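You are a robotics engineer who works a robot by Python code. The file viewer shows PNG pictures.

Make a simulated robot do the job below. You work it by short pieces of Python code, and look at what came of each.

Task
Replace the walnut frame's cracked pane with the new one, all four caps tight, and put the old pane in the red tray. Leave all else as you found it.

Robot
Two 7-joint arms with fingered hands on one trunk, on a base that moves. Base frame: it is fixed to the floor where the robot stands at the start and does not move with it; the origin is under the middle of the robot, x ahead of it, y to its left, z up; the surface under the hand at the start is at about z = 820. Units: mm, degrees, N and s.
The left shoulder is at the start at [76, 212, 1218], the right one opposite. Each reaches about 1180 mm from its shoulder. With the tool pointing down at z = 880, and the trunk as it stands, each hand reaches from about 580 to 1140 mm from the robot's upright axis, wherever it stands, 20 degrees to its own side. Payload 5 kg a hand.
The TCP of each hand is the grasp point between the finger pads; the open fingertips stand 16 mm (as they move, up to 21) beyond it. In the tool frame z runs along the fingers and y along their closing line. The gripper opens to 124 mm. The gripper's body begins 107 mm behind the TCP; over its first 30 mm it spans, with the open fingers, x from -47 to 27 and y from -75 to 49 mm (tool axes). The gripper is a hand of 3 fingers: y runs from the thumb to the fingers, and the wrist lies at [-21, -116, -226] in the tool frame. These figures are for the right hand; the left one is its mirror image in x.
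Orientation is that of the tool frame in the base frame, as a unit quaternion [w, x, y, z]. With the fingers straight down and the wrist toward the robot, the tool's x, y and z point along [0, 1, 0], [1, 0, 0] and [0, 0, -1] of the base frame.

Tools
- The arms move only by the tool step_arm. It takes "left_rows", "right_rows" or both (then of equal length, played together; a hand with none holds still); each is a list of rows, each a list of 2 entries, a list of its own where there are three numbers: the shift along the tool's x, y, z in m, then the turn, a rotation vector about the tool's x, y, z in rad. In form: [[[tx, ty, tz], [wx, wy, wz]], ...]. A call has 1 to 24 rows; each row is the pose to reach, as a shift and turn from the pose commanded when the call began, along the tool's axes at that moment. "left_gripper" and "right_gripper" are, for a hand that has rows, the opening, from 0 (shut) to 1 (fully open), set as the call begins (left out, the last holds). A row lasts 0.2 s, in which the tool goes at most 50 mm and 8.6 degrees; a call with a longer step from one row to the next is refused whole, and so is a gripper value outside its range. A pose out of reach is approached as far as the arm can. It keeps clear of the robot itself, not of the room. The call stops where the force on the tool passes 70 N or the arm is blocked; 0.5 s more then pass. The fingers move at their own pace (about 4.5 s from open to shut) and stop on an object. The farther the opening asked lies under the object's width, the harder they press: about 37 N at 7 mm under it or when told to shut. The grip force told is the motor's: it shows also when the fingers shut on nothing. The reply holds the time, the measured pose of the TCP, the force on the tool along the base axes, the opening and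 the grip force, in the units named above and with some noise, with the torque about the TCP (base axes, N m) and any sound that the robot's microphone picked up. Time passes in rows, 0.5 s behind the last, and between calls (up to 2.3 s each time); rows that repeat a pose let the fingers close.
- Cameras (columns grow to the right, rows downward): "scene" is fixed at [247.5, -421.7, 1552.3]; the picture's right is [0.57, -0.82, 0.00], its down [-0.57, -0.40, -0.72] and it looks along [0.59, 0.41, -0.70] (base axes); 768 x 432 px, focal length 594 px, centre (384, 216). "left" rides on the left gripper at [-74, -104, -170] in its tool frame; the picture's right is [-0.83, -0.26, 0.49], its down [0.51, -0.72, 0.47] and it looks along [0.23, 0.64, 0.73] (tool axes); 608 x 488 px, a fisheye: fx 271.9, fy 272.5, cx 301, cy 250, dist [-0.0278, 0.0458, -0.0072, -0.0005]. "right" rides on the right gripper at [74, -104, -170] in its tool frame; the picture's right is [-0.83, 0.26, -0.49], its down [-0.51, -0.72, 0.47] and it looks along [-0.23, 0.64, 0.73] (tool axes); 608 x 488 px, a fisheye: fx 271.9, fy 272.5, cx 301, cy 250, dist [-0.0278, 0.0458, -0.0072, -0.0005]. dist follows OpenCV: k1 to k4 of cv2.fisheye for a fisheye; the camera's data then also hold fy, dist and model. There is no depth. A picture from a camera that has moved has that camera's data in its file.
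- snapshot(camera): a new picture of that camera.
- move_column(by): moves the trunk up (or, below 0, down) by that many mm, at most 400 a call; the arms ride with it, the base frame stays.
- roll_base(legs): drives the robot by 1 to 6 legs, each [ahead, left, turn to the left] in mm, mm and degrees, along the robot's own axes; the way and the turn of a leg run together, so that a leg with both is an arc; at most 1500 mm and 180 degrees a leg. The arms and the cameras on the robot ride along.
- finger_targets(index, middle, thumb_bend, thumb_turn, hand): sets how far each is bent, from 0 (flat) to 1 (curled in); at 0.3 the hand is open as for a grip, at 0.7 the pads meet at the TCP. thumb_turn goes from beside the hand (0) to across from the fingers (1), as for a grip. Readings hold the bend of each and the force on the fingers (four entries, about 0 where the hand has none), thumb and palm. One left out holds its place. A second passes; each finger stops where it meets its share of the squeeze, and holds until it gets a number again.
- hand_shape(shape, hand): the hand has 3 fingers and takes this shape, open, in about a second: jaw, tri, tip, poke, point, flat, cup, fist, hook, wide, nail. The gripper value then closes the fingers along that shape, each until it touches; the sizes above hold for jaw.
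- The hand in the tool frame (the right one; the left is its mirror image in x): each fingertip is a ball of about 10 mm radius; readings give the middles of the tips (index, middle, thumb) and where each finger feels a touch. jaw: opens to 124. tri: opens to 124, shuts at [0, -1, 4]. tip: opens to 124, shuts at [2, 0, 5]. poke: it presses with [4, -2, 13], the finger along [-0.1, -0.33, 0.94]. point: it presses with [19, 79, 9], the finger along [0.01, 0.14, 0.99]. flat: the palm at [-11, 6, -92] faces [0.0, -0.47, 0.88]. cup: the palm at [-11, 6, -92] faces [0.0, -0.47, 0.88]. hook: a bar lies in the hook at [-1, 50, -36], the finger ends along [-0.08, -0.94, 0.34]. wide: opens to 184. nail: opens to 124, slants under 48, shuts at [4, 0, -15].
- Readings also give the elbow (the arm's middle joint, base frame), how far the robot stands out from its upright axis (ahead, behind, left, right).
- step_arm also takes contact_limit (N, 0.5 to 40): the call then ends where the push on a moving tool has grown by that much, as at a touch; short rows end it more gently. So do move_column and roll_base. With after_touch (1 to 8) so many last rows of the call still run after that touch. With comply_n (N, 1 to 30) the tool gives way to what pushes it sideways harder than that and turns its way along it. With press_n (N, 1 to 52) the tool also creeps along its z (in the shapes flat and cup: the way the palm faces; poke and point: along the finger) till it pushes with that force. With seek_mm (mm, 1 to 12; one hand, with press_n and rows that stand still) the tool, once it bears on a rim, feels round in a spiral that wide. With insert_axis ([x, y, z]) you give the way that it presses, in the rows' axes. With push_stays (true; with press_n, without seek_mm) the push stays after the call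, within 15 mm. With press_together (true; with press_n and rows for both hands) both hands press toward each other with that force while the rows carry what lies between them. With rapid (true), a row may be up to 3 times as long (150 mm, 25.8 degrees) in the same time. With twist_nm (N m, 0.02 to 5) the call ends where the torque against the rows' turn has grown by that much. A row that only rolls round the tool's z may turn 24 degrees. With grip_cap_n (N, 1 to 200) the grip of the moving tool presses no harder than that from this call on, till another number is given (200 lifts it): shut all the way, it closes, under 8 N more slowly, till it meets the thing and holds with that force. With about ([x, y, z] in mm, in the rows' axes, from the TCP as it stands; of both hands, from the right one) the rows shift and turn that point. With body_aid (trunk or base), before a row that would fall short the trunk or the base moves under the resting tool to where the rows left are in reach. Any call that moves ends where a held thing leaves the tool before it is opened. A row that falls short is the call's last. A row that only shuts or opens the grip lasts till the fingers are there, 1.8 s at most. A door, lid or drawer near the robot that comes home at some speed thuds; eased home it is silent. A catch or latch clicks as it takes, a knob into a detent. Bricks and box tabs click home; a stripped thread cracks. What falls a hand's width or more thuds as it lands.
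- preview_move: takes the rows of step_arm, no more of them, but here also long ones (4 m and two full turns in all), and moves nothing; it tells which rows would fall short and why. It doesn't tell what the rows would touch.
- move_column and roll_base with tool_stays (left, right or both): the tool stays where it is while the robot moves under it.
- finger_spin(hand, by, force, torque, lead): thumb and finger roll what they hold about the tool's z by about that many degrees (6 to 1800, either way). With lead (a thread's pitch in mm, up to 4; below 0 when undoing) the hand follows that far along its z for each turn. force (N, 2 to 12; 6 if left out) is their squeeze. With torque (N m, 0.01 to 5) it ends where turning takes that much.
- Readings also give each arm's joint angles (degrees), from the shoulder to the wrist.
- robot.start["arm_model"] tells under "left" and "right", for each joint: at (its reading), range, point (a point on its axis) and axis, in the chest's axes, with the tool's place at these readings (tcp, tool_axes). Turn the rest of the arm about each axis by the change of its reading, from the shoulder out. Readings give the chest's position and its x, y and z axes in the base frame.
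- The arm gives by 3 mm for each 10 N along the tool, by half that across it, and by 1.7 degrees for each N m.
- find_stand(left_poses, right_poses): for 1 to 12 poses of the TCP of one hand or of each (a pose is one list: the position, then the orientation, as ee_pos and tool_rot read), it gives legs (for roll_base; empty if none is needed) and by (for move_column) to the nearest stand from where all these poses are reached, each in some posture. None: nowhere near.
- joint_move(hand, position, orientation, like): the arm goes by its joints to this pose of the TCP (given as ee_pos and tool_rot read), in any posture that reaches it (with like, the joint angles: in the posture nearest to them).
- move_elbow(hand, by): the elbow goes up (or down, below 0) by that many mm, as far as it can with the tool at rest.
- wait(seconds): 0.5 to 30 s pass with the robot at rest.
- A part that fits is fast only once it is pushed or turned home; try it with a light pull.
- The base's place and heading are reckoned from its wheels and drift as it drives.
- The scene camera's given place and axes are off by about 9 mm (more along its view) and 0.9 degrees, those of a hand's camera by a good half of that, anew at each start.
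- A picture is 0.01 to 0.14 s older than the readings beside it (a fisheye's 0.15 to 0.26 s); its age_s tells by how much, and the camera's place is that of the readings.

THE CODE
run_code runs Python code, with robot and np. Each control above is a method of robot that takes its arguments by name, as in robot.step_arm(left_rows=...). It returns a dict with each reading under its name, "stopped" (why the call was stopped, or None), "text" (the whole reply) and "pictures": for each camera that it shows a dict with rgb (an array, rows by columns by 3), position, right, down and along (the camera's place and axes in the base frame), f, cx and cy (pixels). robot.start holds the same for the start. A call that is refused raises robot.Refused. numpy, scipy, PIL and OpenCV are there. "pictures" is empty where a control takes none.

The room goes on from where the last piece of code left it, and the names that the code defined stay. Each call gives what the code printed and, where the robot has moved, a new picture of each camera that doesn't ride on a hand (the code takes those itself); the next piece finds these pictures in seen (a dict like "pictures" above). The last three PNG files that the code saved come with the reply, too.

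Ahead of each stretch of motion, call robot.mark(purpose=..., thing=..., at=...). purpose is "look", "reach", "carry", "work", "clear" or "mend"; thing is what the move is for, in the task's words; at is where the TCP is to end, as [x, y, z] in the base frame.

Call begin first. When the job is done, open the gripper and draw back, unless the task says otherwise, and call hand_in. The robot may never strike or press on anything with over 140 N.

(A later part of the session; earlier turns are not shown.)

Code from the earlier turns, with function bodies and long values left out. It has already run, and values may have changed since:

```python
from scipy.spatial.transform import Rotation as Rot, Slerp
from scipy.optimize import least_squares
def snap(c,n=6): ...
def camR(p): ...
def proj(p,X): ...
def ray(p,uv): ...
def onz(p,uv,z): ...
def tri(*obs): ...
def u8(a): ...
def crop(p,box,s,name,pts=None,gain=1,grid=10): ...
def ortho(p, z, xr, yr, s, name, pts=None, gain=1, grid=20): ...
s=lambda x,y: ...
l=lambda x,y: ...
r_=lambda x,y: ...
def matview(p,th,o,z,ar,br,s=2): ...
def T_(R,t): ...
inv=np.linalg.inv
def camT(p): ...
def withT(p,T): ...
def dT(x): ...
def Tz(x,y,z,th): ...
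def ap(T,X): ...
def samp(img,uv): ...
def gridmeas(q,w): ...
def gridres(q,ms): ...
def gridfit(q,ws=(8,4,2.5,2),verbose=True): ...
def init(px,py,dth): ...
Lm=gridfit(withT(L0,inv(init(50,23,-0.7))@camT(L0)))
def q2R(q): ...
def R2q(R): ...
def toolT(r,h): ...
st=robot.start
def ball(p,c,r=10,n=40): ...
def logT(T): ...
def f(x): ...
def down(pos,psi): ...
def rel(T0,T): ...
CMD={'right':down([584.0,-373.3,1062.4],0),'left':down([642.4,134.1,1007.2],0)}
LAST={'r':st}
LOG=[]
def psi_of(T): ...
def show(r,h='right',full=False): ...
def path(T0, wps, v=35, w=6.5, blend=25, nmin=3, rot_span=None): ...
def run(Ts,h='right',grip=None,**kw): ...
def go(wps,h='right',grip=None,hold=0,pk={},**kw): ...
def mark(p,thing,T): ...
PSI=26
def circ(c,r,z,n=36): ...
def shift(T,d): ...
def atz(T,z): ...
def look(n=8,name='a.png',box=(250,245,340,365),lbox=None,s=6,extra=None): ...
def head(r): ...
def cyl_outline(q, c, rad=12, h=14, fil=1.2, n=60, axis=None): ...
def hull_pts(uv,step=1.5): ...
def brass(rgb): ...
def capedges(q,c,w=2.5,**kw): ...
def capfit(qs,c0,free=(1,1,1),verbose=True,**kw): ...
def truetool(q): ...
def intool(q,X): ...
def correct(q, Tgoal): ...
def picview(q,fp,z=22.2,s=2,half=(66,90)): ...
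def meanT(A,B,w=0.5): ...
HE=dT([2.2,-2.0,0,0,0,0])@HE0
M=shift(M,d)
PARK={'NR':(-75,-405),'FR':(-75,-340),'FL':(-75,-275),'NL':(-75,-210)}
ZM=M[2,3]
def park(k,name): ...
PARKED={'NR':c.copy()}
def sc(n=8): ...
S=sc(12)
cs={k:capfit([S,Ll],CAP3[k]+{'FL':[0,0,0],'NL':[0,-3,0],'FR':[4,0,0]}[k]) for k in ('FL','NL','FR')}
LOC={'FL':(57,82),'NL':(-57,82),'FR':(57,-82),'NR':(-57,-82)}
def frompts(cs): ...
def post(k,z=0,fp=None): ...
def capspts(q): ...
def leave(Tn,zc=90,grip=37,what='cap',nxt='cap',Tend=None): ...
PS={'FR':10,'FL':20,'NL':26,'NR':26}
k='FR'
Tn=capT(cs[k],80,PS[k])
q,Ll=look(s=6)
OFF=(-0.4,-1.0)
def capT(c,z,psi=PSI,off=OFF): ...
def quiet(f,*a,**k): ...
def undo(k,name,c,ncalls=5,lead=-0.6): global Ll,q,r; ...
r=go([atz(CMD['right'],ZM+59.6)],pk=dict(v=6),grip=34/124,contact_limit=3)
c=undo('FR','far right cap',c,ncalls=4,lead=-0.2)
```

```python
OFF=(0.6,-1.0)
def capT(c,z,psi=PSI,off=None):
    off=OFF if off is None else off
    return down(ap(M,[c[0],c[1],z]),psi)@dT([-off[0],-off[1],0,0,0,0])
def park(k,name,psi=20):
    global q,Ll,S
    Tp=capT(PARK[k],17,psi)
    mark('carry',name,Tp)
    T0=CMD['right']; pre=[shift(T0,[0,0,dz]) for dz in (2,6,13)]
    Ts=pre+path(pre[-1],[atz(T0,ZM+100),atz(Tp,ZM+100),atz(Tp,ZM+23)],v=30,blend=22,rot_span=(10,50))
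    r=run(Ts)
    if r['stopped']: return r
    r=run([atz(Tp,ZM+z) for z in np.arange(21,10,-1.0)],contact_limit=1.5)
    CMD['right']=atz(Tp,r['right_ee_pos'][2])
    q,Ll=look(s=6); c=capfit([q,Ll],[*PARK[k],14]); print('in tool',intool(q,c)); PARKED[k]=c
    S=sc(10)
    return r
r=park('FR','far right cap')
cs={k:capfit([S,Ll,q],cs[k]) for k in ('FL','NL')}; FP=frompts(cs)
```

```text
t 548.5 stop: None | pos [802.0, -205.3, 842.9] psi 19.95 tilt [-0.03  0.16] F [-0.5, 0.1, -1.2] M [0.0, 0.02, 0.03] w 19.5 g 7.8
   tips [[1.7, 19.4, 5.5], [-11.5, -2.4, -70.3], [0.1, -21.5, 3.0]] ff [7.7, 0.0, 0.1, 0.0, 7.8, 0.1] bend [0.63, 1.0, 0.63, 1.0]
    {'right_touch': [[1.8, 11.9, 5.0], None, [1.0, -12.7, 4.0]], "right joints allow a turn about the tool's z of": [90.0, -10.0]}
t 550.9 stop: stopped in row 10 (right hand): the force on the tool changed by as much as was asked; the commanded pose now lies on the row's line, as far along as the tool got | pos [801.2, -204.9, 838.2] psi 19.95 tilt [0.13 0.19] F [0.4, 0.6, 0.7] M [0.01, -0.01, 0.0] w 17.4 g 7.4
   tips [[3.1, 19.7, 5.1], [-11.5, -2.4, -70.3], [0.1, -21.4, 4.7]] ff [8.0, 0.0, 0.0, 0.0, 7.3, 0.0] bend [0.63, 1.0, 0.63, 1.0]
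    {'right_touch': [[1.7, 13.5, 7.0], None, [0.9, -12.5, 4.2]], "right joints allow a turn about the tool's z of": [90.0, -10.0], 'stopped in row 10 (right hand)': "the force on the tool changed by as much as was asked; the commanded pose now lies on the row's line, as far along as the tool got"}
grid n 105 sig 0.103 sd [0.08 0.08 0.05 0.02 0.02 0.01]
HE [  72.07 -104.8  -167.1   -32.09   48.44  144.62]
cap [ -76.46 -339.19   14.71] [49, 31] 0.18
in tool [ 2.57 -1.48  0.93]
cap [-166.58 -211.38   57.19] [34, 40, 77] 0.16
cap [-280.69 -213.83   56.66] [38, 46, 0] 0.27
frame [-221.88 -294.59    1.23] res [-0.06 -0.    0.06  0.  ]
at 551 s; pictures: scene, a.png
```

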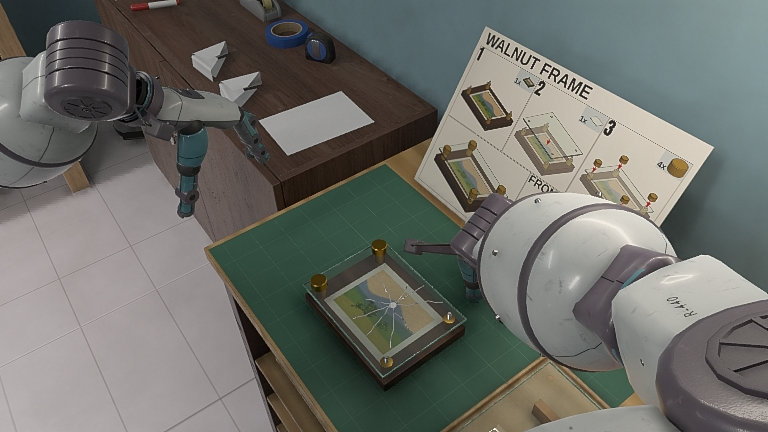

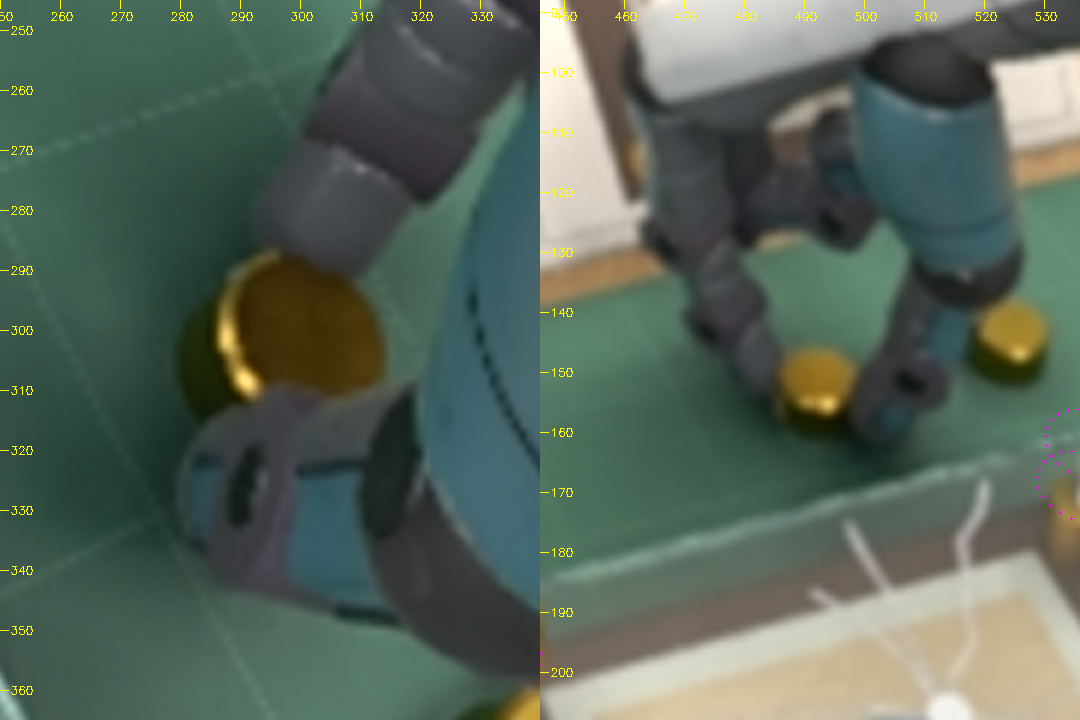

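```python
k='FL'; PS['FL']=15; Tn=capT(cs[k],80,PS[k])
r=leave(Tn,what='far right cap',nxt='far left cap',Tend=capT(cs[k],59.6,PS[k]))
q,Ll=look(s=6); print(logT(inv(Tn)@truetool(q)),intool(q,cs[k]))
e=intool(q,cs[k]); print(r['right_joint angles'])
if np.hypot(e[0]-OFF[0],e[1]-OFF[1])<2:
    r=go([atz(CMD['right'],ZM+59.6)],pk=dict(v=6),grip=34/124,contact_limit=3)
    c=undo('FL','far left cap',cs['FL'],ncalls=2,lead=-0.2)
```

```text
t 552.7 stop: None | pos [801.3, -204.8, 838.1] psi 19.95 tilt [-0.03  0.16] F [-0.8, 0.4, -0.1] M [0.01, 0.03, -0.02] w 37.8 g 0.1
   tips [[0.7, 28.1, 4.5], [-12.7, -3.7, -56.6], [-0.3, -29.5, 4.0]] ff [0.0, 0.0, 0.1, 0.0, 0.1, 0.0] bend [0.57, 0.93, 0.58, 1.0]
    {'left_mean force': [0.09, 0.1, -0.1], 'right_mean force': [0.03, -0.24, 0.1], "right joints allow a turn about the tool's z of": [90.0, -10.0]}
t 555.3 stop: None | pos [756.9, -53.6, 900.0] psi 14.95 tilt [-0.09  0.07] F [0.1, 0.5, 0.3] M [0.01, -0.01, 0.0] w 37.8 g 0.1
   tips [[0.7, 28.1, 4.5], [-12.7, -3.7, -56.6], [-0.3, -29.5, 4.0]] ff [0.0, 0.1, 0.0, 0.0, 0.0, 0.1] bend [0.57, 0.93, 0.58, 1.0]
    {"right joints allow a turn about the tool's z of": [30.0, -30.0]}
grid n 127 sig 0.157 sd [0.19 0.15 0.08 0.03 0.03 0.01]
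HE [  72.87 -103.65 -168.54  -32.25   48.28  144.65]
[-0.17  0.12  1.11  0.25  0.01  0.06] [ 0.77 -1.03 21.7 ]
[-47.2, 143.8, 60.2, 109.1, 54.8, -49.9, 75.8]
t 557.5 stop: stopped in row 6 (right hand): the force on the tool changed by as much as was asked; the commanded pose now lies on the row's line, as far along as the tool got | pos [757.7, -52.1, 881.1] psi 14.95 tilt [-0.25  0.05] F [-0.3, -0.3, 2.4] M [-0.02, 0.1, -0.01] w 34.0 g 0.0
   tips [[0.4, 25.4, 4.7], [-13.6, -4.5, -56.2], [-0.1, -27.7, 4.8]] ff [0.0, 0.0, 0.1, 0.0, 2.2, 0.0] bend [0.59, 0.93, 0.6, 1.0]
    {'right_touch': [None, None, [5.1, -31.5, 17.0]], "right joints allow a turn about the tool's z of": [30.0, -30.0], 'stopped in row 6 (right hand)': "the force on the tool changed by as much as was asked; the commanded pose now lies on the row's line, as far along as the tool got"}
t 559.5 stop: the arm has no room for the strokes | pos [756.1, -53.3, 880.5] psi 14.95 tilt [-0.09  0.07] F [0.0, 0.4, -0.2] M [0.0, -0.05, -0.01] w 18.4 g 6.9
   tips [[1.7, 19.1, 5.0], [-12.6, -3.6, -68.5], [0.8, -21.7, 3.5]] ff [8.1, 0.1, 0.1, 0.1, 6.7, 0.0] bend [0.63, 1.0, 0.64, 1.0]
    {'left_mean force': [0.15, 0.07, 0.25], 'right_mean force': [-0.58, 0.54, 0.43], 'right_touch': [[2.9, 13.3, 6.7], None, [0.3, -12.5, 3.3]], 'fingers rolled': 0.0, 'strokes': 0}
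cap [-165.97 -211.32   56.43] [46, 32] 0.15
== in tool [ 1.12 -0.52  2.86] rise -0.758117724675607
at 560 s; pictures: scene, a.png
```

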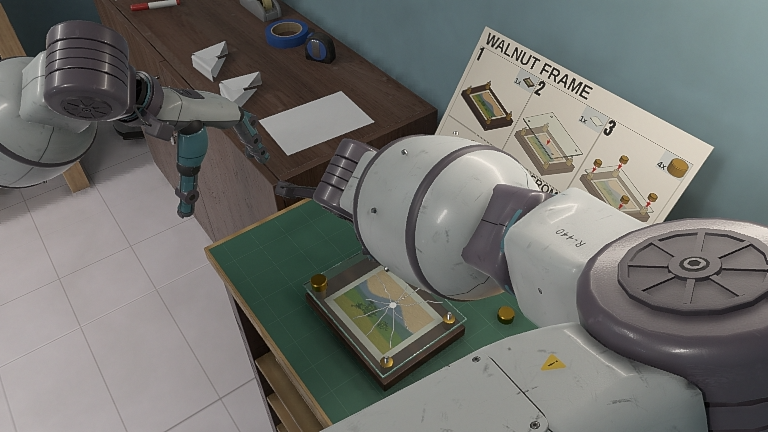

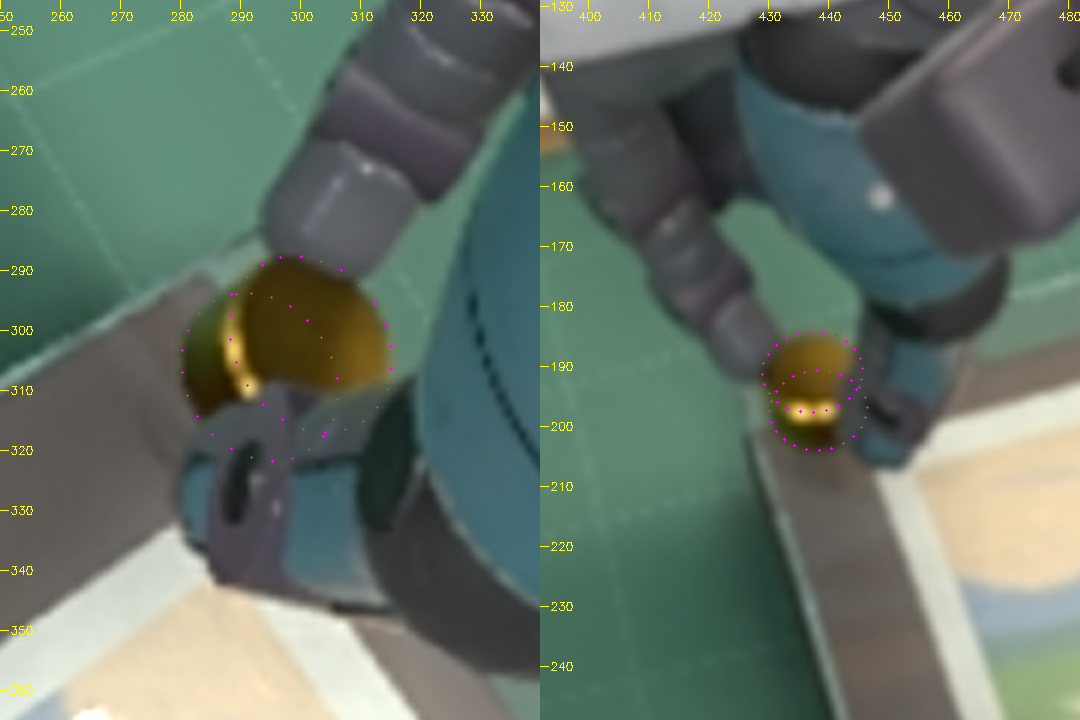

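```python
AM=st['arm_model']
def chestT(r): return T_(np.array(r['chest axes']).T,r['chest position'])
def fk(h,j,r=None,pts=False):
    m=AM[h]; T=np.eye(4); out=[]
    for i in range(7):
        a=np.array(m['axis'][i]);a/=np.linalg.norm(a);p=np.array(m['point'][i]);out.append(ap(T,p))
        R=Rot.from_rotvec(a*np.radians(j[i]-m['at'][i])).as_matrix(); T=T@T_(R,p-R@p)
    C=chestT(r or LAST['r']); Tt=C@T@T_(np.array(m['tool_axes']).T,m['tcp'])
    return (Tt,ap(C,out)) if pts else Tt
j0=np.array(r['right_joint angles']); print(j0,r['right_elbow'],logT(inv(fk('right',j0))@toolT(r,'right')),fk('right',j0,pts=True)[1])
def ik(h,T,j,ez):
    def f(x):
        Tt,p=fk(h,x,pts=True); d=logT(inv(T)@Tt); return np.r_[d[:3],d[3:]*5,(p[3,2]-ez)*0.05,(x-j)*0.005]
    s_=least_squares(f,j); return s_.x,np.linalg.norm(s_.fun[:6])
np.set_printoptions(precision=0)
for nm,cc in (('FL',cs['FL']),('NL',cs['NL'])):
    j=j0.copy()
    for ez in range(1400,900,-75):
        j,e=ik('right',capT(cc,60,15),j,ez); s_=''
        for psi in (-15,15,45,75):
            jj=j.copy()
            for p_ in np.linspace(15,psi,4): jj,e=ik('right',capT(cc,60,p_),jj,ez)
            s_+=f' {psi}:{jj}'
        print(nm,fk('right',j,pts=True)[1][3],s_)
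np.set_printoptions(precision=2)
```

```text
[-48.7 144.1  59.6 108.7  52.5 -49.2  77.2] [477.3, -467.9, 1289.4] [-1.04 -1.94  0.68  0.11  0.05  0.03] [[  76.84 -126.8  1219.41]
 [  76.84 -210.5  1219.42]
 [ 190.31 -294.72 1244.86]
 [ 476.72 -465.91 1290.41]
 [ 555.56 -357.68 1232.63]
 [ 651.32 -102.56 1106.55]
 [ 683.25  -94.   1062.64]]
FL [ 483. -391. 1400.]  -15:[-35. 161.  41. 109.  60. -55. 117.] 15:[-34. 155.  38. 109.  52. -35.  94.] 45:[-33. 154.  35. 104.  79. -12.  41.] 75:[-34. 157.  31.  94. 176. -22. -78.]
FL [ 479. -449. 1325.]  -15:[-45. 153.  55. 109.  55. -66. 109.] 15:[-44. 147.  53. 109.  53. -45.  82.] 45:[-43. 144.  51. 104.  77. -25.  33.] 75:[-43. 147.  49.  94. 136. -28. -47.]
FL [ 471. -483. 1250.]  -15:[-55. 148.  69. 109.  51. -75. 102.] 15:[-55. 141.  68. 109.  52. -54.  72.] 45:[-55. 139.  67. 104.  74. -36.  27.] 75:[-55. 141.  67.  94. 115. -38. -34.]
FL [ 459. -497. 1175.]  -15:[-67. 145.  83. 109.  45. -83.  95.] 15:[-67. 139.  84. 109.  49. -62.  65.] 45:[-68. 137.  85. 104.  70. -47.  22.] 75:[-68. 139.  85.  94. 102. -48. -29.]
FL [ 444. -496. 1100.]  -15:[-79. 145.  98. 109.  39. -90.  87.] 15:[-80. 139. 100. 109.  45. -70.  57.] 45:[-81. 137. 102. 104.  66. -56.  17.] 75:[-81. 140. 104.  94.  92. -58. -28.]
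FL [ 426. -477. 1025.]  -15:[-91. 148. 112. 109.  31. -96.  78.] 15:[-93. 142. 116. 109.  41. -77.  48.] 45:[-94. 141. 120. 104.  60. -66.  11.] 75:[-93. 144. 122.  94.  82. -70. -28.]
FL [ 403. -436.  950.]  -15:[-102.  153.  127.  109.   22. -102.   67.] 15:[-104.  149.  131.  109.   34.  -85.   39.] 45:[-105.  148.  136.  104.   54.  -76.    4.] 75:[-103.  152.  140.   94.   72.  -82.  -31.]
NL [ 481. -395. 1400.]  -15:[-35. 161.  46. 122.  56. -66. 129.] 15:[-34. 154.  42. 124.  43. -47. 106.] 45:[-33. 151.  39. 120.  46. -23.  75.] 75:[-33. 151.  37. 112. 132. -12. -35.]
NL [ 480. -449. 1325.]  -15:[-45. 154.  57. 122.  53. -76. 121.] 15:[-44. 147.  54. 124.  45. -56.  95.] 45:[-43. 142.  52. 120.  55. -33.  58.] 75:[-43. 143.  52. 112. 105. -24. -15.]
NL [ 472. -481. 1250.]  -15:[-55. 149.  68. 122.  49. -85. 114.] 15:[-55. 142.  67. 124.  44. -64.  86.] 45:[-54. 137.  67. 120.  57. -42.  48.] 75:[-55. 138.  67. 112.  95. -35. -11.]
NL [ 459. -498. 1175.]  -15:[-67. 147.  81. 122.  44. -92. 107.] 15:[-67. 139.  81. 124.  43. -71.  78.] 45:[-68. 135.  83. 120.  57. -51.  40.] 75:[-68. 135.  84. 112.  88. -45. -10.]
NL [ 441. -499. 1100.]  -15:[-78. 146.  93. 122.  38. -99.  99.] 15:[-80. 139.  96. 124.  40. -78.  69.] 45:[-82. 135.  99. 120.  56. -60.  33.] 75:[-81. 136. 101. 112.  82. -56. -12.]
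NL [ 419. -486. 1025.]  -15:[ -90.  148.  106.  122.   31. -105.   90.] 15:[-93. 141. 110. 124.  37. -85.  61.] 45:[-95. 138. 115. 120.  54. -69.  26.] 75:[-94. 139. 118. 112.  77. -66. -14.]
NL [ 391. -454.  950.]  -15:[-102.  152.  119.  122.   22. -111.   79.] 15:[-105.  146.  124.  124.   32.  -91.   51.] 45:[-107.  144.  130.  120.   50.  -78.   18.] 75:[-106.  145.  133.  112.   71.  -78.  -17.]
at 560 s; pictures: none, as the robot has not moved
```

```python
CMD['right']=atz(capT(cs['FL'],60,15),880.7)
Ts=[atz(capT(cs['FL'],60,p),880.9) for p in np.linspace(15,30,7)[1:]]
r=run(Ts,twist_nm=0.12); print(r['right_joint angles'],r['right_elbow'])
q,Ll=look(s=6); capfit([Ll],cs['NL'],free=(1,1,0))
```

```text
t 561.2 stop: None | pos [756.1, -53.7, 880.4] psi 30.00 tilt [ 0.1  -0.06] F [-0.4, 0.6, -0.9] M [0.01, -0.01, -0.02] w 21.5 g 7.8
   tips [[3.3, 18.7, 4.4], [-12.6, -3.1, -70.9], [1.5, -21.1, 2.5]] ff [7.3, 0.1, 0.0, 0.0, 7.7, 0.1] bend [0.64, 1.0, 0.63, 1.0]
    {'right_touch': [[3.5, 11.4, 4.8], None, [0.3, -13.4, 2.7]], "right joints allow a turn about the tool's z of": [50.0, -10.0]}
[-46.5, 143.2, 56.3, 106.8, 59.6, -37.0, 59.0] [468.4, -474.4, 1305.8]
grid n 116 sig 0.149 sd [0.18 0.12 0.07 0.03 0.03 0.01]
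HE [  72.47 -101.93 -168.54  -32.44   48.31  145.31]
cap [-280.21 -214.41   56.66] [46] 0.2
at 561 s; pictures: scene, a.png
```

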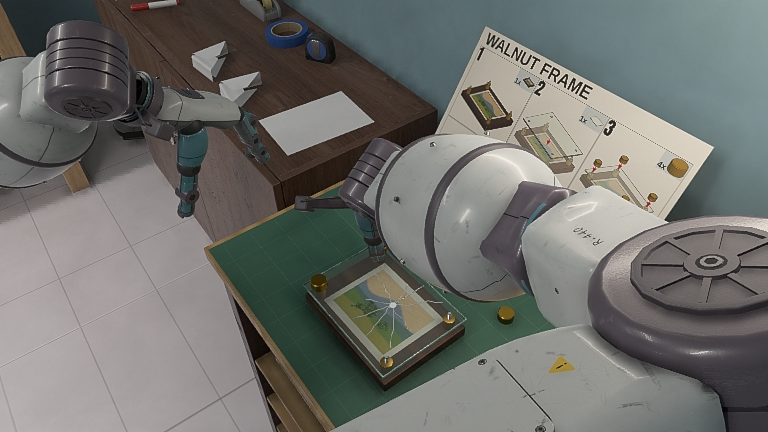

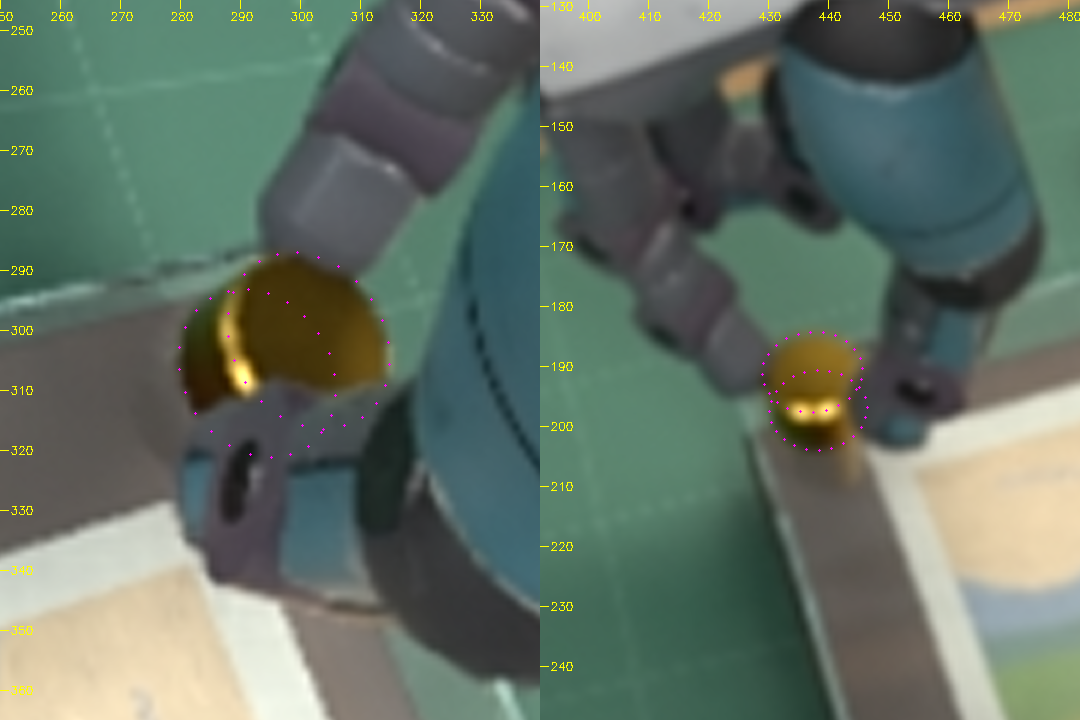

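```python
r=robot.move_elbow(hand='right',by=-90); show(r); print(r['right_joint angles'],r['right_elbow'])
```

```text
t 562.2 stop: None | pos [756.2, -53.7, 880.5] psi 29.84 tilt [-0.04  0.16] F [-0.8, -0.1, -1.1] M [-0.02, -0.03, -0.02] w 21.9 g 8.3
   tips [[3.3, 18.7, 4.4], [-12.6, -3.1, -70.9], [1.5, -21.1, 2.5]] ff [6.9, 0.1, 0.1, 0.0, 7.8, 0.0] bend [0.64, 1.0, 0.63, 1.0]
    {'right_touch': [[2.1, 12.1, 4.5], None, [0.9, -12.6, 2.8]]}
[-59.5, 138.6, 73.5, 106.7, 58.5, -47.1, 49.9] [458.8, -504.7, 1225.0]
at 562 s; pictures: scene
```

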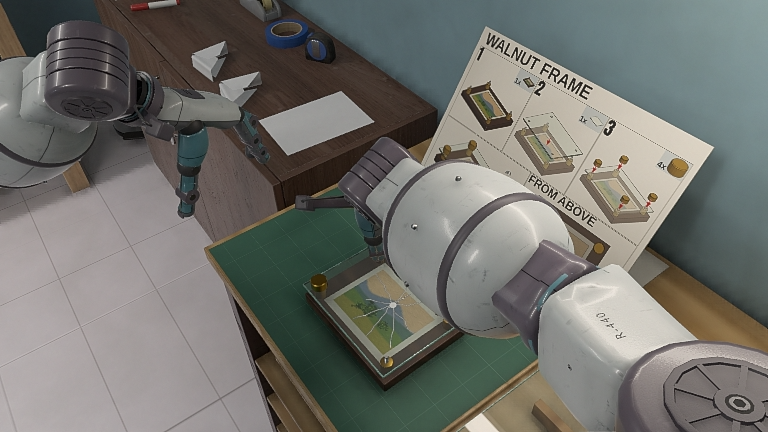

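```python
PS['FL']=30
c=undo('FL','far left cap',cs['FL'],ncalls=1,lead=-0.2); print(r['right_joint angles'],r['right_elbow'])
```

```text
t 622.3 stop: None | pos [758.4, -52.9, 882.8] psi 89.31 tilt [0.8  0.22] F [0.4, -0.7, 0.0] M [0.01, 0.02, -0.01] w 28.7 g 0.1
   tips [[0.4, 24.2, 4.6], [-12.0, -5.1, -60.3], [-0.3, -24.8, 4.3]] ff [0.1, 0.0, 0.1, 0.0, 0.0, 0.0] bend [0.6, 0.95, 0.61, 1.0]
    {'left_mean force': [-0.22, 0.14, 0.0], 'right_mean force': [-1.2, -0.42, 0.01], 'fingers rolled': -360.0, 'strokes': 6}
cap [-166.16 -211.85   58.36] [60, 40] 0.24
== in tool [ 3.54 -0.85  3.19] rise 1.1668016234611613
recentred
[-57.9, 142.8, 71.1, 88.5, 124.2, -46.7, -55.4] [475.5, -472.6, 1232.3]
at 625 s; pictures: scene, a.png
```

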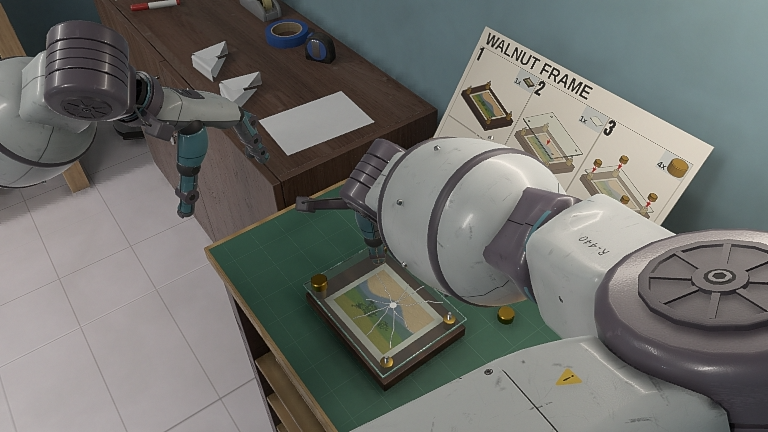

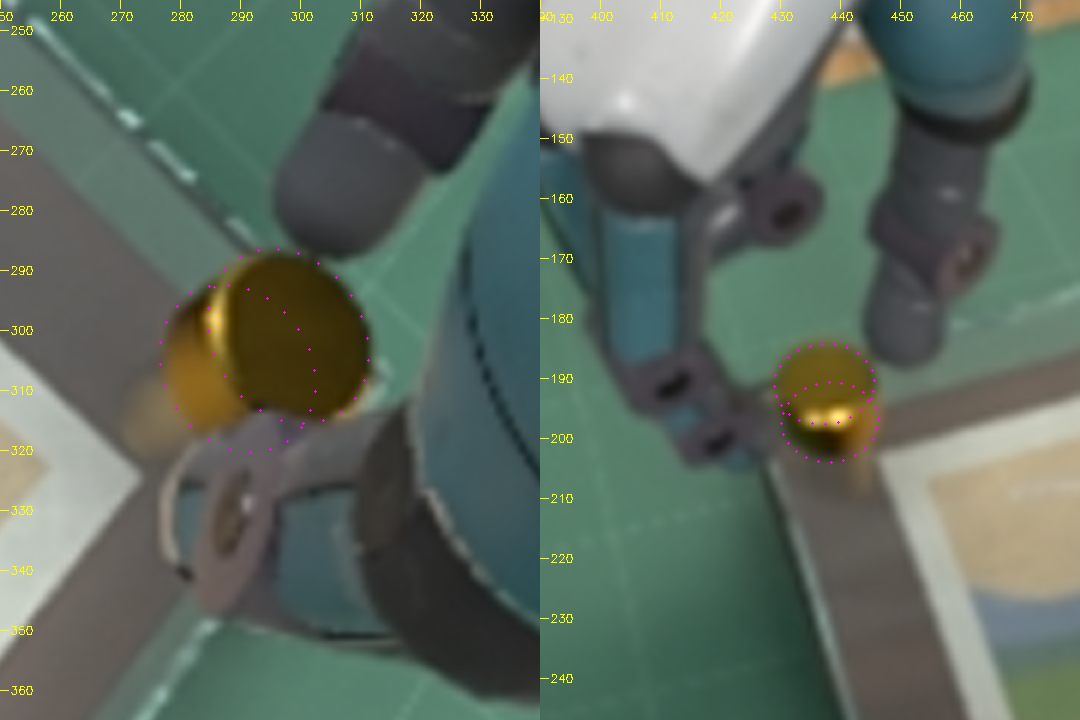

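```python
rl=LAST['r']; show(rl); print(rl['right_joint angles'],rl['right_elbow'])
def undo(k,name,c,ncalls=5,lead=-0.2):
    global r,q,Ll
    mark('work',name,capT(c,63,PS[k]))
    for i in range(ncalls):
        if k in ('FL','NL') and LAST['r']['right_elbow'][2]>1275:
            quiet(show,robot.move_elbow(hand='right',by=1220-LAST['r']['right_elbow'][2])); print('elbow lowered')
        r=robot.finger_spin(hand='right',by=-360,force=7,lead=lead); show(r); print(r['right_joint angles'],r['right_elbow'])
        q,Ll=quiet(look,s=6); c0=c.copy()
        off_=bool(r['stopped']) and 'come off' in r['stopped']
        g=ap(camT(q)@inv(HE),[*OFF,3]); g[2]=g[2] if off_ else c[2]+1
        c=capfit([q,Ll],g); e=intool(q,c); print('== in tool',e,'rise',c[2]-c0[2])
        CMD['right']=meanT(truetool(q),toolT(r,'right'))
        if r['stopped']: break
        if c[2]-c0[2]<0.4: print('no rise'); break
        if e[2]>3.3 or e[2]<0 or abs(e[0]-OFF[0])>2.3 or abs(e[1]-OFF[1])>2.5:
            Tg=capT(c,max(c[2]+1.3,59.8),psi_of(CMD['right'])); quiet(go,[Tg],pk=dict(nmin=2,w=8)); print('recentred')
    return c
c=undo('FL','far left cap',c,ncalls=2)
```

```text
t 625.0 stop: None | pos [755.7, -54.0, 880.9] psi 30.00 tilt [0.07 0.36] F [-0.2, 0.6, 0.3] M [-0.02, -0.02, 0.02] w 29.4 g 0.1
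   tips [[0.4, 24.2, 4.6], [-12.5, -3.6, -56.3], [-0.3, -24.8, 4.3]] ff [0.0, 0.1, 0.0, 0.1, 0.0, 0.0] bend [0.6, 0.93, 0.61, 1.0]
    {"right joints allow a turn about the tool's z of": [50.0, -10.0]}
[-48.0, 142.5, 57.7, 106.7, 59.4, -37.5, 58.3] [466.0, -479.5, 1298.6]
elbow lowered
t 688.8 stop: None | pos [756.7, -52.9, 885.5] psi 89.77 tilt [0.35 0.92] F [0.6, -0.3, -0.3] M [0.0, 0.0, -0.01] w 31.5 g 0.0
   tips [[1.5, 26.4, 5.7], [-13.7, -3.5, -58.8], [-0.4, -27.2, 2.9]] ff [0.1, 0.1, 0.0, 0.0, 0.0, 0.0] bend [0.58, 0.94, 0.59, 1.0]
    {'left_mean force': [0.0, -0.01, 0.14], 'right_mean force': [0.07, -0.25, -0.55], 'fingers rolled': -360.0, 'strokes': 6}
[-58.1, 142.7, 71.7, 88.4, 125.0, -47.2, -56.2] [478.9, -472.7, 1233.1]
cap [-167.39 -210.98   59.38] [62, 40] 0.18
== in tool [ 3.32 -1.66  4.37] rise 1.0188254264359458
recentred
t 691.6 stop: the wrist has no room to roll | pos [754.9, -51.1, 881.8] psi 89.77 tilt [0.34 0.23] F [0.2, -0.2, -0.1] M [0.03, -0.01, -0.01] w 22.4 g 7.1
   tips [[3.8, 18.1, 4.9], [-13.3, -3.6, -68.8], [-0.1, -23.4, 1.8]] ff [5.6, 0.0, 0.1, 0.0, 5.9, 0.0] bend [0.64, 1.0, 0.62, 1.0]
    {'left_mean force': [-0.32, 0.08, 0.32], 'right_mean force': [0.13, 0.13, 0.11], 'right_touch': [[2.1, 10.5, 5.8], None, [0.8, -13.9, 3.0]], 'fingers rolled': 0.0, 'strokes': 0}
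[-57.9, 143.0, 71.1, 88.6, 124.4, -47.1, -55.4] [475.4, -473.3, 1231.2]
cap [-167.28 -210.9    59.02] [47, 37] 0.19
== in tool [ 0.84 -1.99  1.5 ] rise -0.3521301634121343
at 692 s; pictures: scene, a.png
```

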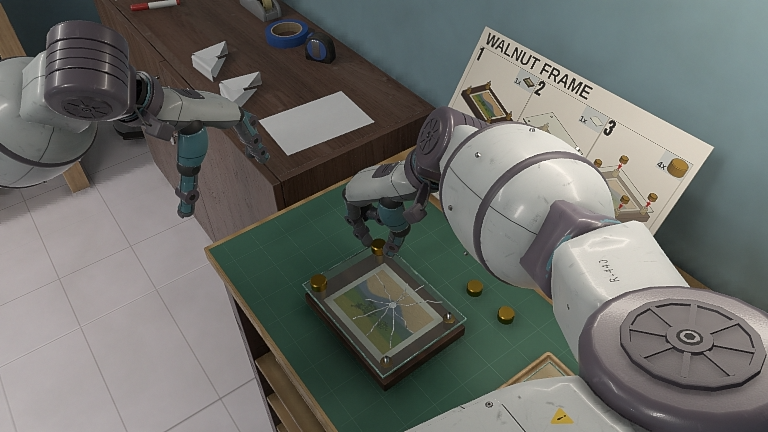

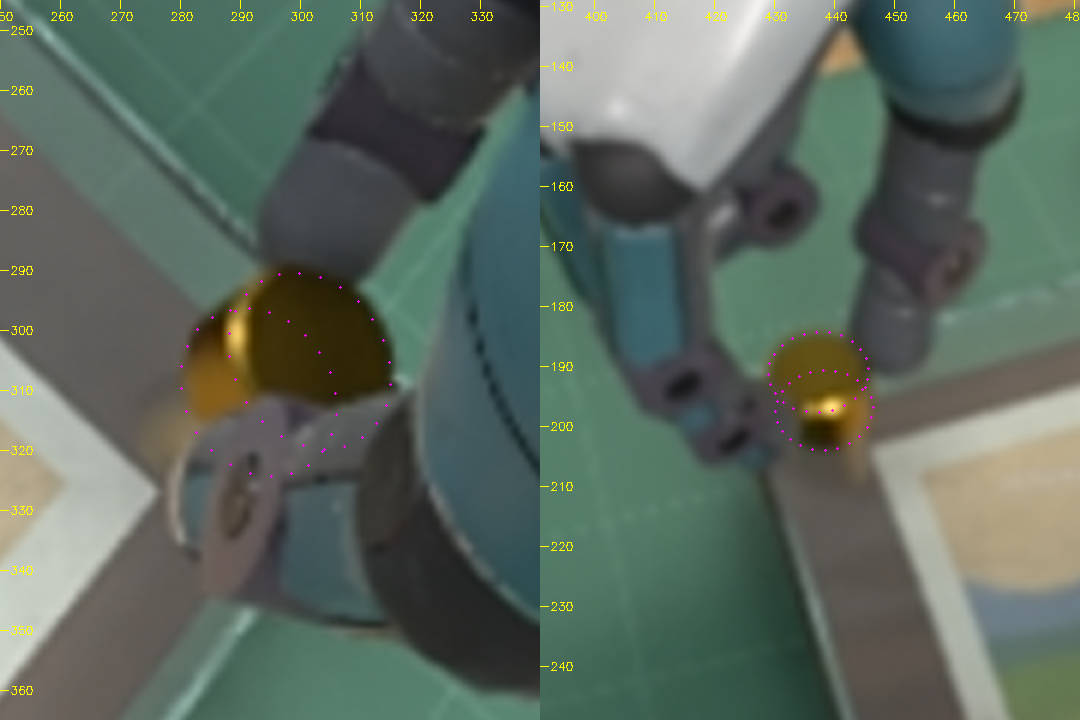

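```python
c[2]=59.3
run([CMD['right']],grip=31/124)
r=go([capT(c,60.6,60)],pk=dict(w=14,nmin=4)); print(r['right_joint angles'],r['right_elbow'])
c=undo('FL','far left cap',c,ncalls=3)
```

```text
t 693.1 stop: None | pos [754.8, -50.9, 882.1] psi 89.77 tilt [0.34 0.23] F [0.1, 0.0, -0.3] M [0.01, -0.01, 0.01] w 31.6 g 0.1
   tips [[2.5, 24.5, 4.7], [-13.6, -5.3, -61.8], [-1.0, -25.8, 3.9]] ff [0.1, 0.1, 0.1, 0.0, 0.0, 0.0] bend [0.59, 0.96, 0.6, 1.0]
    {'left_mean force': [0.09, -0.18, 0.01], 'right_mean force': [-0.09, -0.05, -0.22], "right joints allow a turn about the tool's z of": [30.0, -20.0]}
t 694.7 stop: None | pos [753.5, -51.7, 883.4] psi 60.20 tilt [ 0.11 -0.03] F [-0.4, 0.7, 0.9] M [-0.02, 0.01, 0.0] w 31.8 g 0.0
   tips [[2.5, 24.5, 4.7], [-12.2, -4.7, -57.1], [-1.0, -25.8, 3.9]] ff [0.0, 0.0, 0.0, 0.1, 0.0, 0.1] bend [0.59, 0.93, 0.6, 1.0]
    {"right joints allow a turn about the tool's z of": [0.0, -50.0]}
[-45.1, 143.8, 53.6, 99.4, 104.5, -25.3, -7.2] [470.7, -473.1, 1311.3]
elbow lowered
t 764.5 stop: None | pos [755.5, -52.0, 884.6] psi 59.84 tilt [0.14 0.08] F [0.7, -0.8, -0.3] M [-0.03, -0.01, 0.01] w 29.1 g 0.0
   tips [[0.9, 26.1, 6.6], [-11.5, -4.7, -59.8], [-0.8, -27.4, 4.3]] ff [0.1, 0.1, 0.1, 0.1, 0.0, 0.0] bend [0.58, 0.95, 0.6, 1.0]
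    {'left_mean force': [-0.04, 0.03, -0.02], 'right_mean force': [0.29, -0.43, -0.23], 'fingers rolled': -360.0, 'strokes': 7}
[-44.5, 144.1, 52.9, 99.5, 104.7, -24.6, -6.7] [471.3, -470.6, 1313.4]
cap [-167.56 -210.91   60.66] [63, 40] 0.17
== in tool [ 1.2  -2.21  3.13] rise 1.3626656170043319
elbow lowered
t 793.4 stop: the grip shut on nothing | pos [757.5, -51.0, 894.6] psi 30.00 tilt [0.82 0.05] F [1.9, 0.4, 0.6] M [0.01, -0.04, 0.02] w 10.5 g 6.9
   tips [[4.0, 9.6, 4.1], [-12.5, -4.1, -70.0], [0.4, -12.4, 2.1]] ff [2.6, 0.2, 0.0, 0.0, 0.0, 0.1] bend [0.7, 1.0, 0.66, 1.0]
    {'left_mean force': [0.53, 0.45, 0.15], 'right_mean force': [1.92, 0.91, 2.35], 'right_touch': [[0.4, 9.6, 13.9], None, None], 'fingers rolled': -150.0, 'strokes': 3}
[-41.6, 145.1, 51.5, 107.5, 59.9, -34.1, 62.4] [469.8, -460.7, 1334.0]
cap [-167.3  -211.36   59.8 ] [28, 24] 0.28
== in tool [ 1.06 -2.8  13.18] rise -0.8601076940371684
at 794 s; pictures: scene, a.png
```

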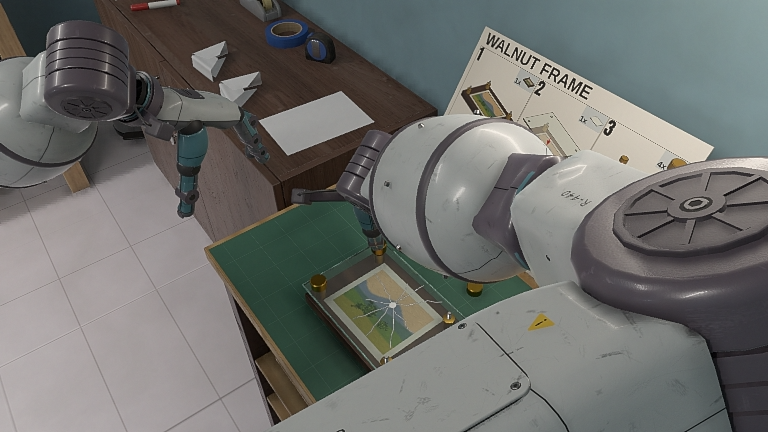

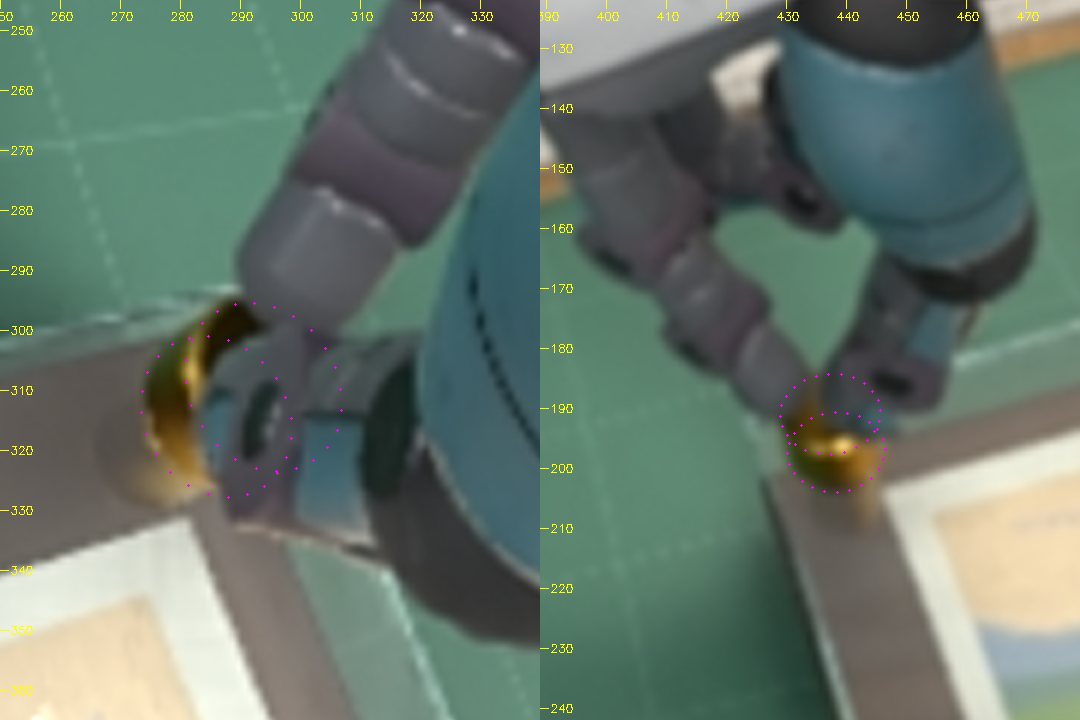

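```python
c=np.array([-167.5,-210.9,61.0])
Tg=capT(c,61.8,10); mark('mend','far left cap',Tg)
T0=shift(CMD['right'],[0,0,3])
run([T0]*2+[T0@dT([0,0,0,0,0,a]) for a in (3,8)],grip=36/124)
r=go([atz(Tg,ZM+74),Tg],pk=dict(v=5,blend=3),hold=1,contact_limit=3)
q,Ll=look(s=6); c=capfit([q,Ll],c); print(intool(q,c),logT(inv(Tg)@truetool(q)),r['right_joint angles'])
print(robot.preview_move(right_rows=[[[0,0,0],[0,0,-np.radians(a)]] for a in range(15,106,15)])['text'])
```

```text
t 795.0 stop: None | pos [755.6, -51.8, 896.3] psi 22.18 tilt [0.64 0.12] F [0.3, -0.9, -0.3] M [0.0, -0.02, 0.04] w 34.3 g 0.0
   tips [[1.4, 28.4, 5.3], [-13.2, -3.6, -57.3], [0.1, -29.3, 3.9]] ff [0.0, 0.0, 0.0, 0.0, 0.0, 0.0] bend [0.57, 0.93, 0.59, 1.0]
    {"right joints allow a turn about the tool's z of": [40.0, -20.0]}
t 796.6 stop: None | pos [754.3, -51.7, 882.5] psi 9.98 tilt [0.24 0.1 ] F [0.0, -0.1, 0.0] M [0.02, 0.03, 0.0] w 34.3 g 0.1
   tips [[1.4, 28.4, 5.3], [-13.2, -3.6, -57.3], [0.1, -29.3, 3.9]] ff [0.0, 0.0, 0.1, 0.0, 0.0, 0.1] bend [0.57, 0.93, 0.59, 1.0]
    {"right joints allow a turn about the tool's z of": [30.0, -30.0]}
grid n 128 sig 0.163 sd [0.15 0.14 0.07 0.03 0.03 0.01]
HE [  70.76 -104.3  -167.66  -31.9    48.28  144.38]
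cap [-167.07 -211.12   60.3 ] [71, 40] 0.19
[-0.1   0.99 -0.02] [ 0.29 -1.72  1.52 -0.02  0.08 -0.34] [-47.5, 145.5, 58.1, 109.4, 51.4, -52.0, 84.2]
every row is in reach
right fingertips at the last pose, as now bent (base frame): [[742.0, -27.0, 878.0], [768.0, -51.0, 940.0], [767.0, -79.0, 879.0]]
at 797 s; pictures: scene, a.png
```

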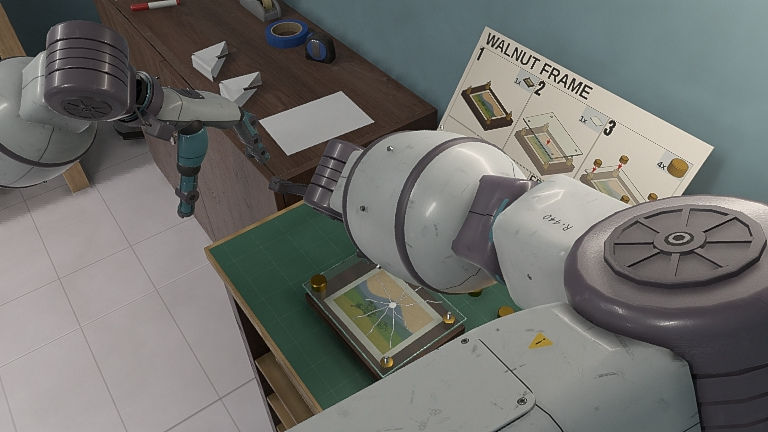

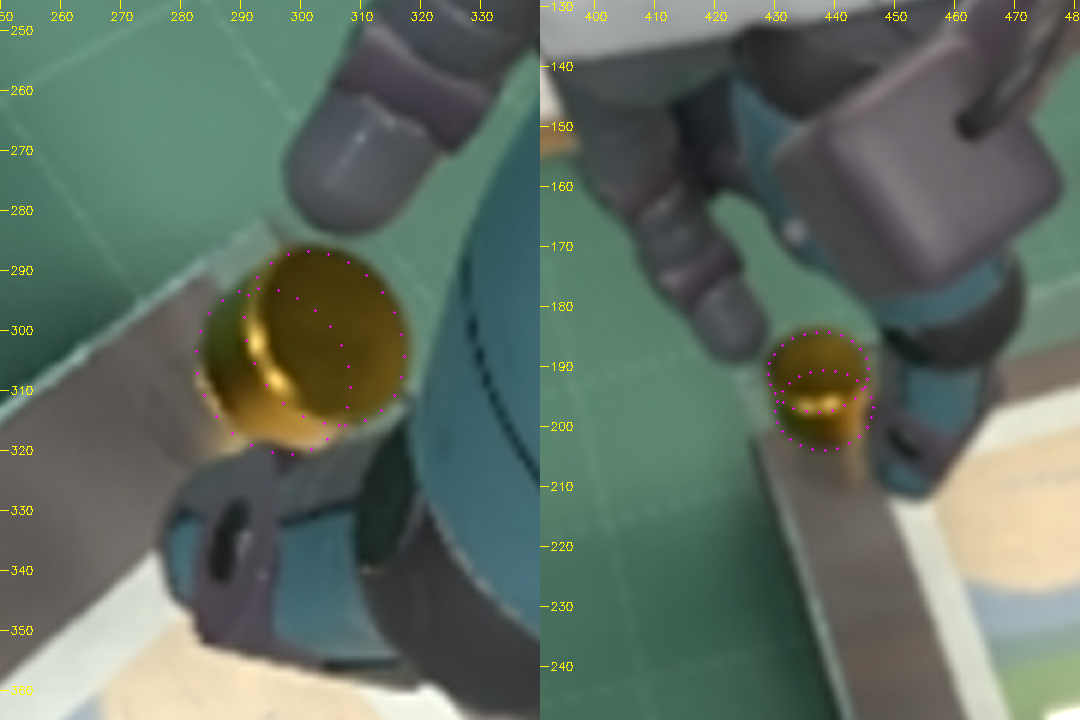

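```python
def ease(n):
    t=np.arange(1,n+1)/n; acc=min(0.5,2.0/n)
    return np.where(t<acc,t*t/(2*acc),np.where(t>1-acc,1-acc-(1-t)**2/(2*acc),t-acc/2))/(1-acc)
def brief(r,tag=''):
    T=toolT(r,'right'); print(tag,'t',r['t'],(r['stopped'] or '')[:90],'pos',ap(inv(M),T[:3,3]),'psi %.1f'%psi_of(T),'F',r['right_contact_force'],'M',r['right_torque'],'w',r['right_gripper_width'],'g',r['right_grasp_force'],'touch',r.get('right_touch'),r.get('sound',''))
def turn(c,z0,z1,p0,p1,n=9,**kw):
    Ts=[CMD['right']]+[capT(c,z0+(z1-z0)*u,p0+(p1-p0)*u) for u in ease(n)]
    r=quiet(run,Ts,**kw); return r
t0=LAST['r']['t']
r=turn(c,61.8,62.0,10,100,grip=0,grip_cap_n=8); brief(r,'fwd'); head(r); print(r['right_joint angles'])
Ll=withT(snap('left',6),camT(Lm)); capfit([Ll],post('NL',57),free=(1,1,0))
r=turn(c,62.0,62.0,100,10,n=8,grip=33/124); brief(r,'back')
q,Ll=look(s=6); c1=capfit([q,Ll],c); print(intool(q,c1))
```

```text
fwd t 800.2  pos [-167.08 -211.99   62.85] psi 100.0 F [-0.9, -2.1, 0.9] M [-0.02, -0.03, -0.05] w 18.7 g 8.1 touch [[0.6, 12.4, 4.9], None, [-1.0, -12.1, 4.2]] 
right_touch: [[0.6, 12.4, 4.9], -, [-1.0, -12.1, 4.2]]
right joints allow a turn about the tool's z of: [40.0, -10.0]
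[-60.1, 144.5, 74.5, 84.7, 127.4, -55.1, -66.6]
cap [-281.05 -213.52   57.  ] [47] 0.22
back t 803.9  pos [-164.77 -211.92   62.95] psi 9.7 F [0.2, -0.1, 0.3] M [0.02, 0.02, 0.01] w 31.0 g 0.0 touch None 
grid n 128 sig 0.16 sd [0.14 0.14 0.07 0.03 0.03 0.01]
HE [  70.24 -104.18 -168.02  -31.39   48.23  143.86]
cap [-166.12 -210.19   59.96] [63, 40] 0.2
[ 1.43 -0.2   2.48]
at 804 s; pictures: scene, a.png
```

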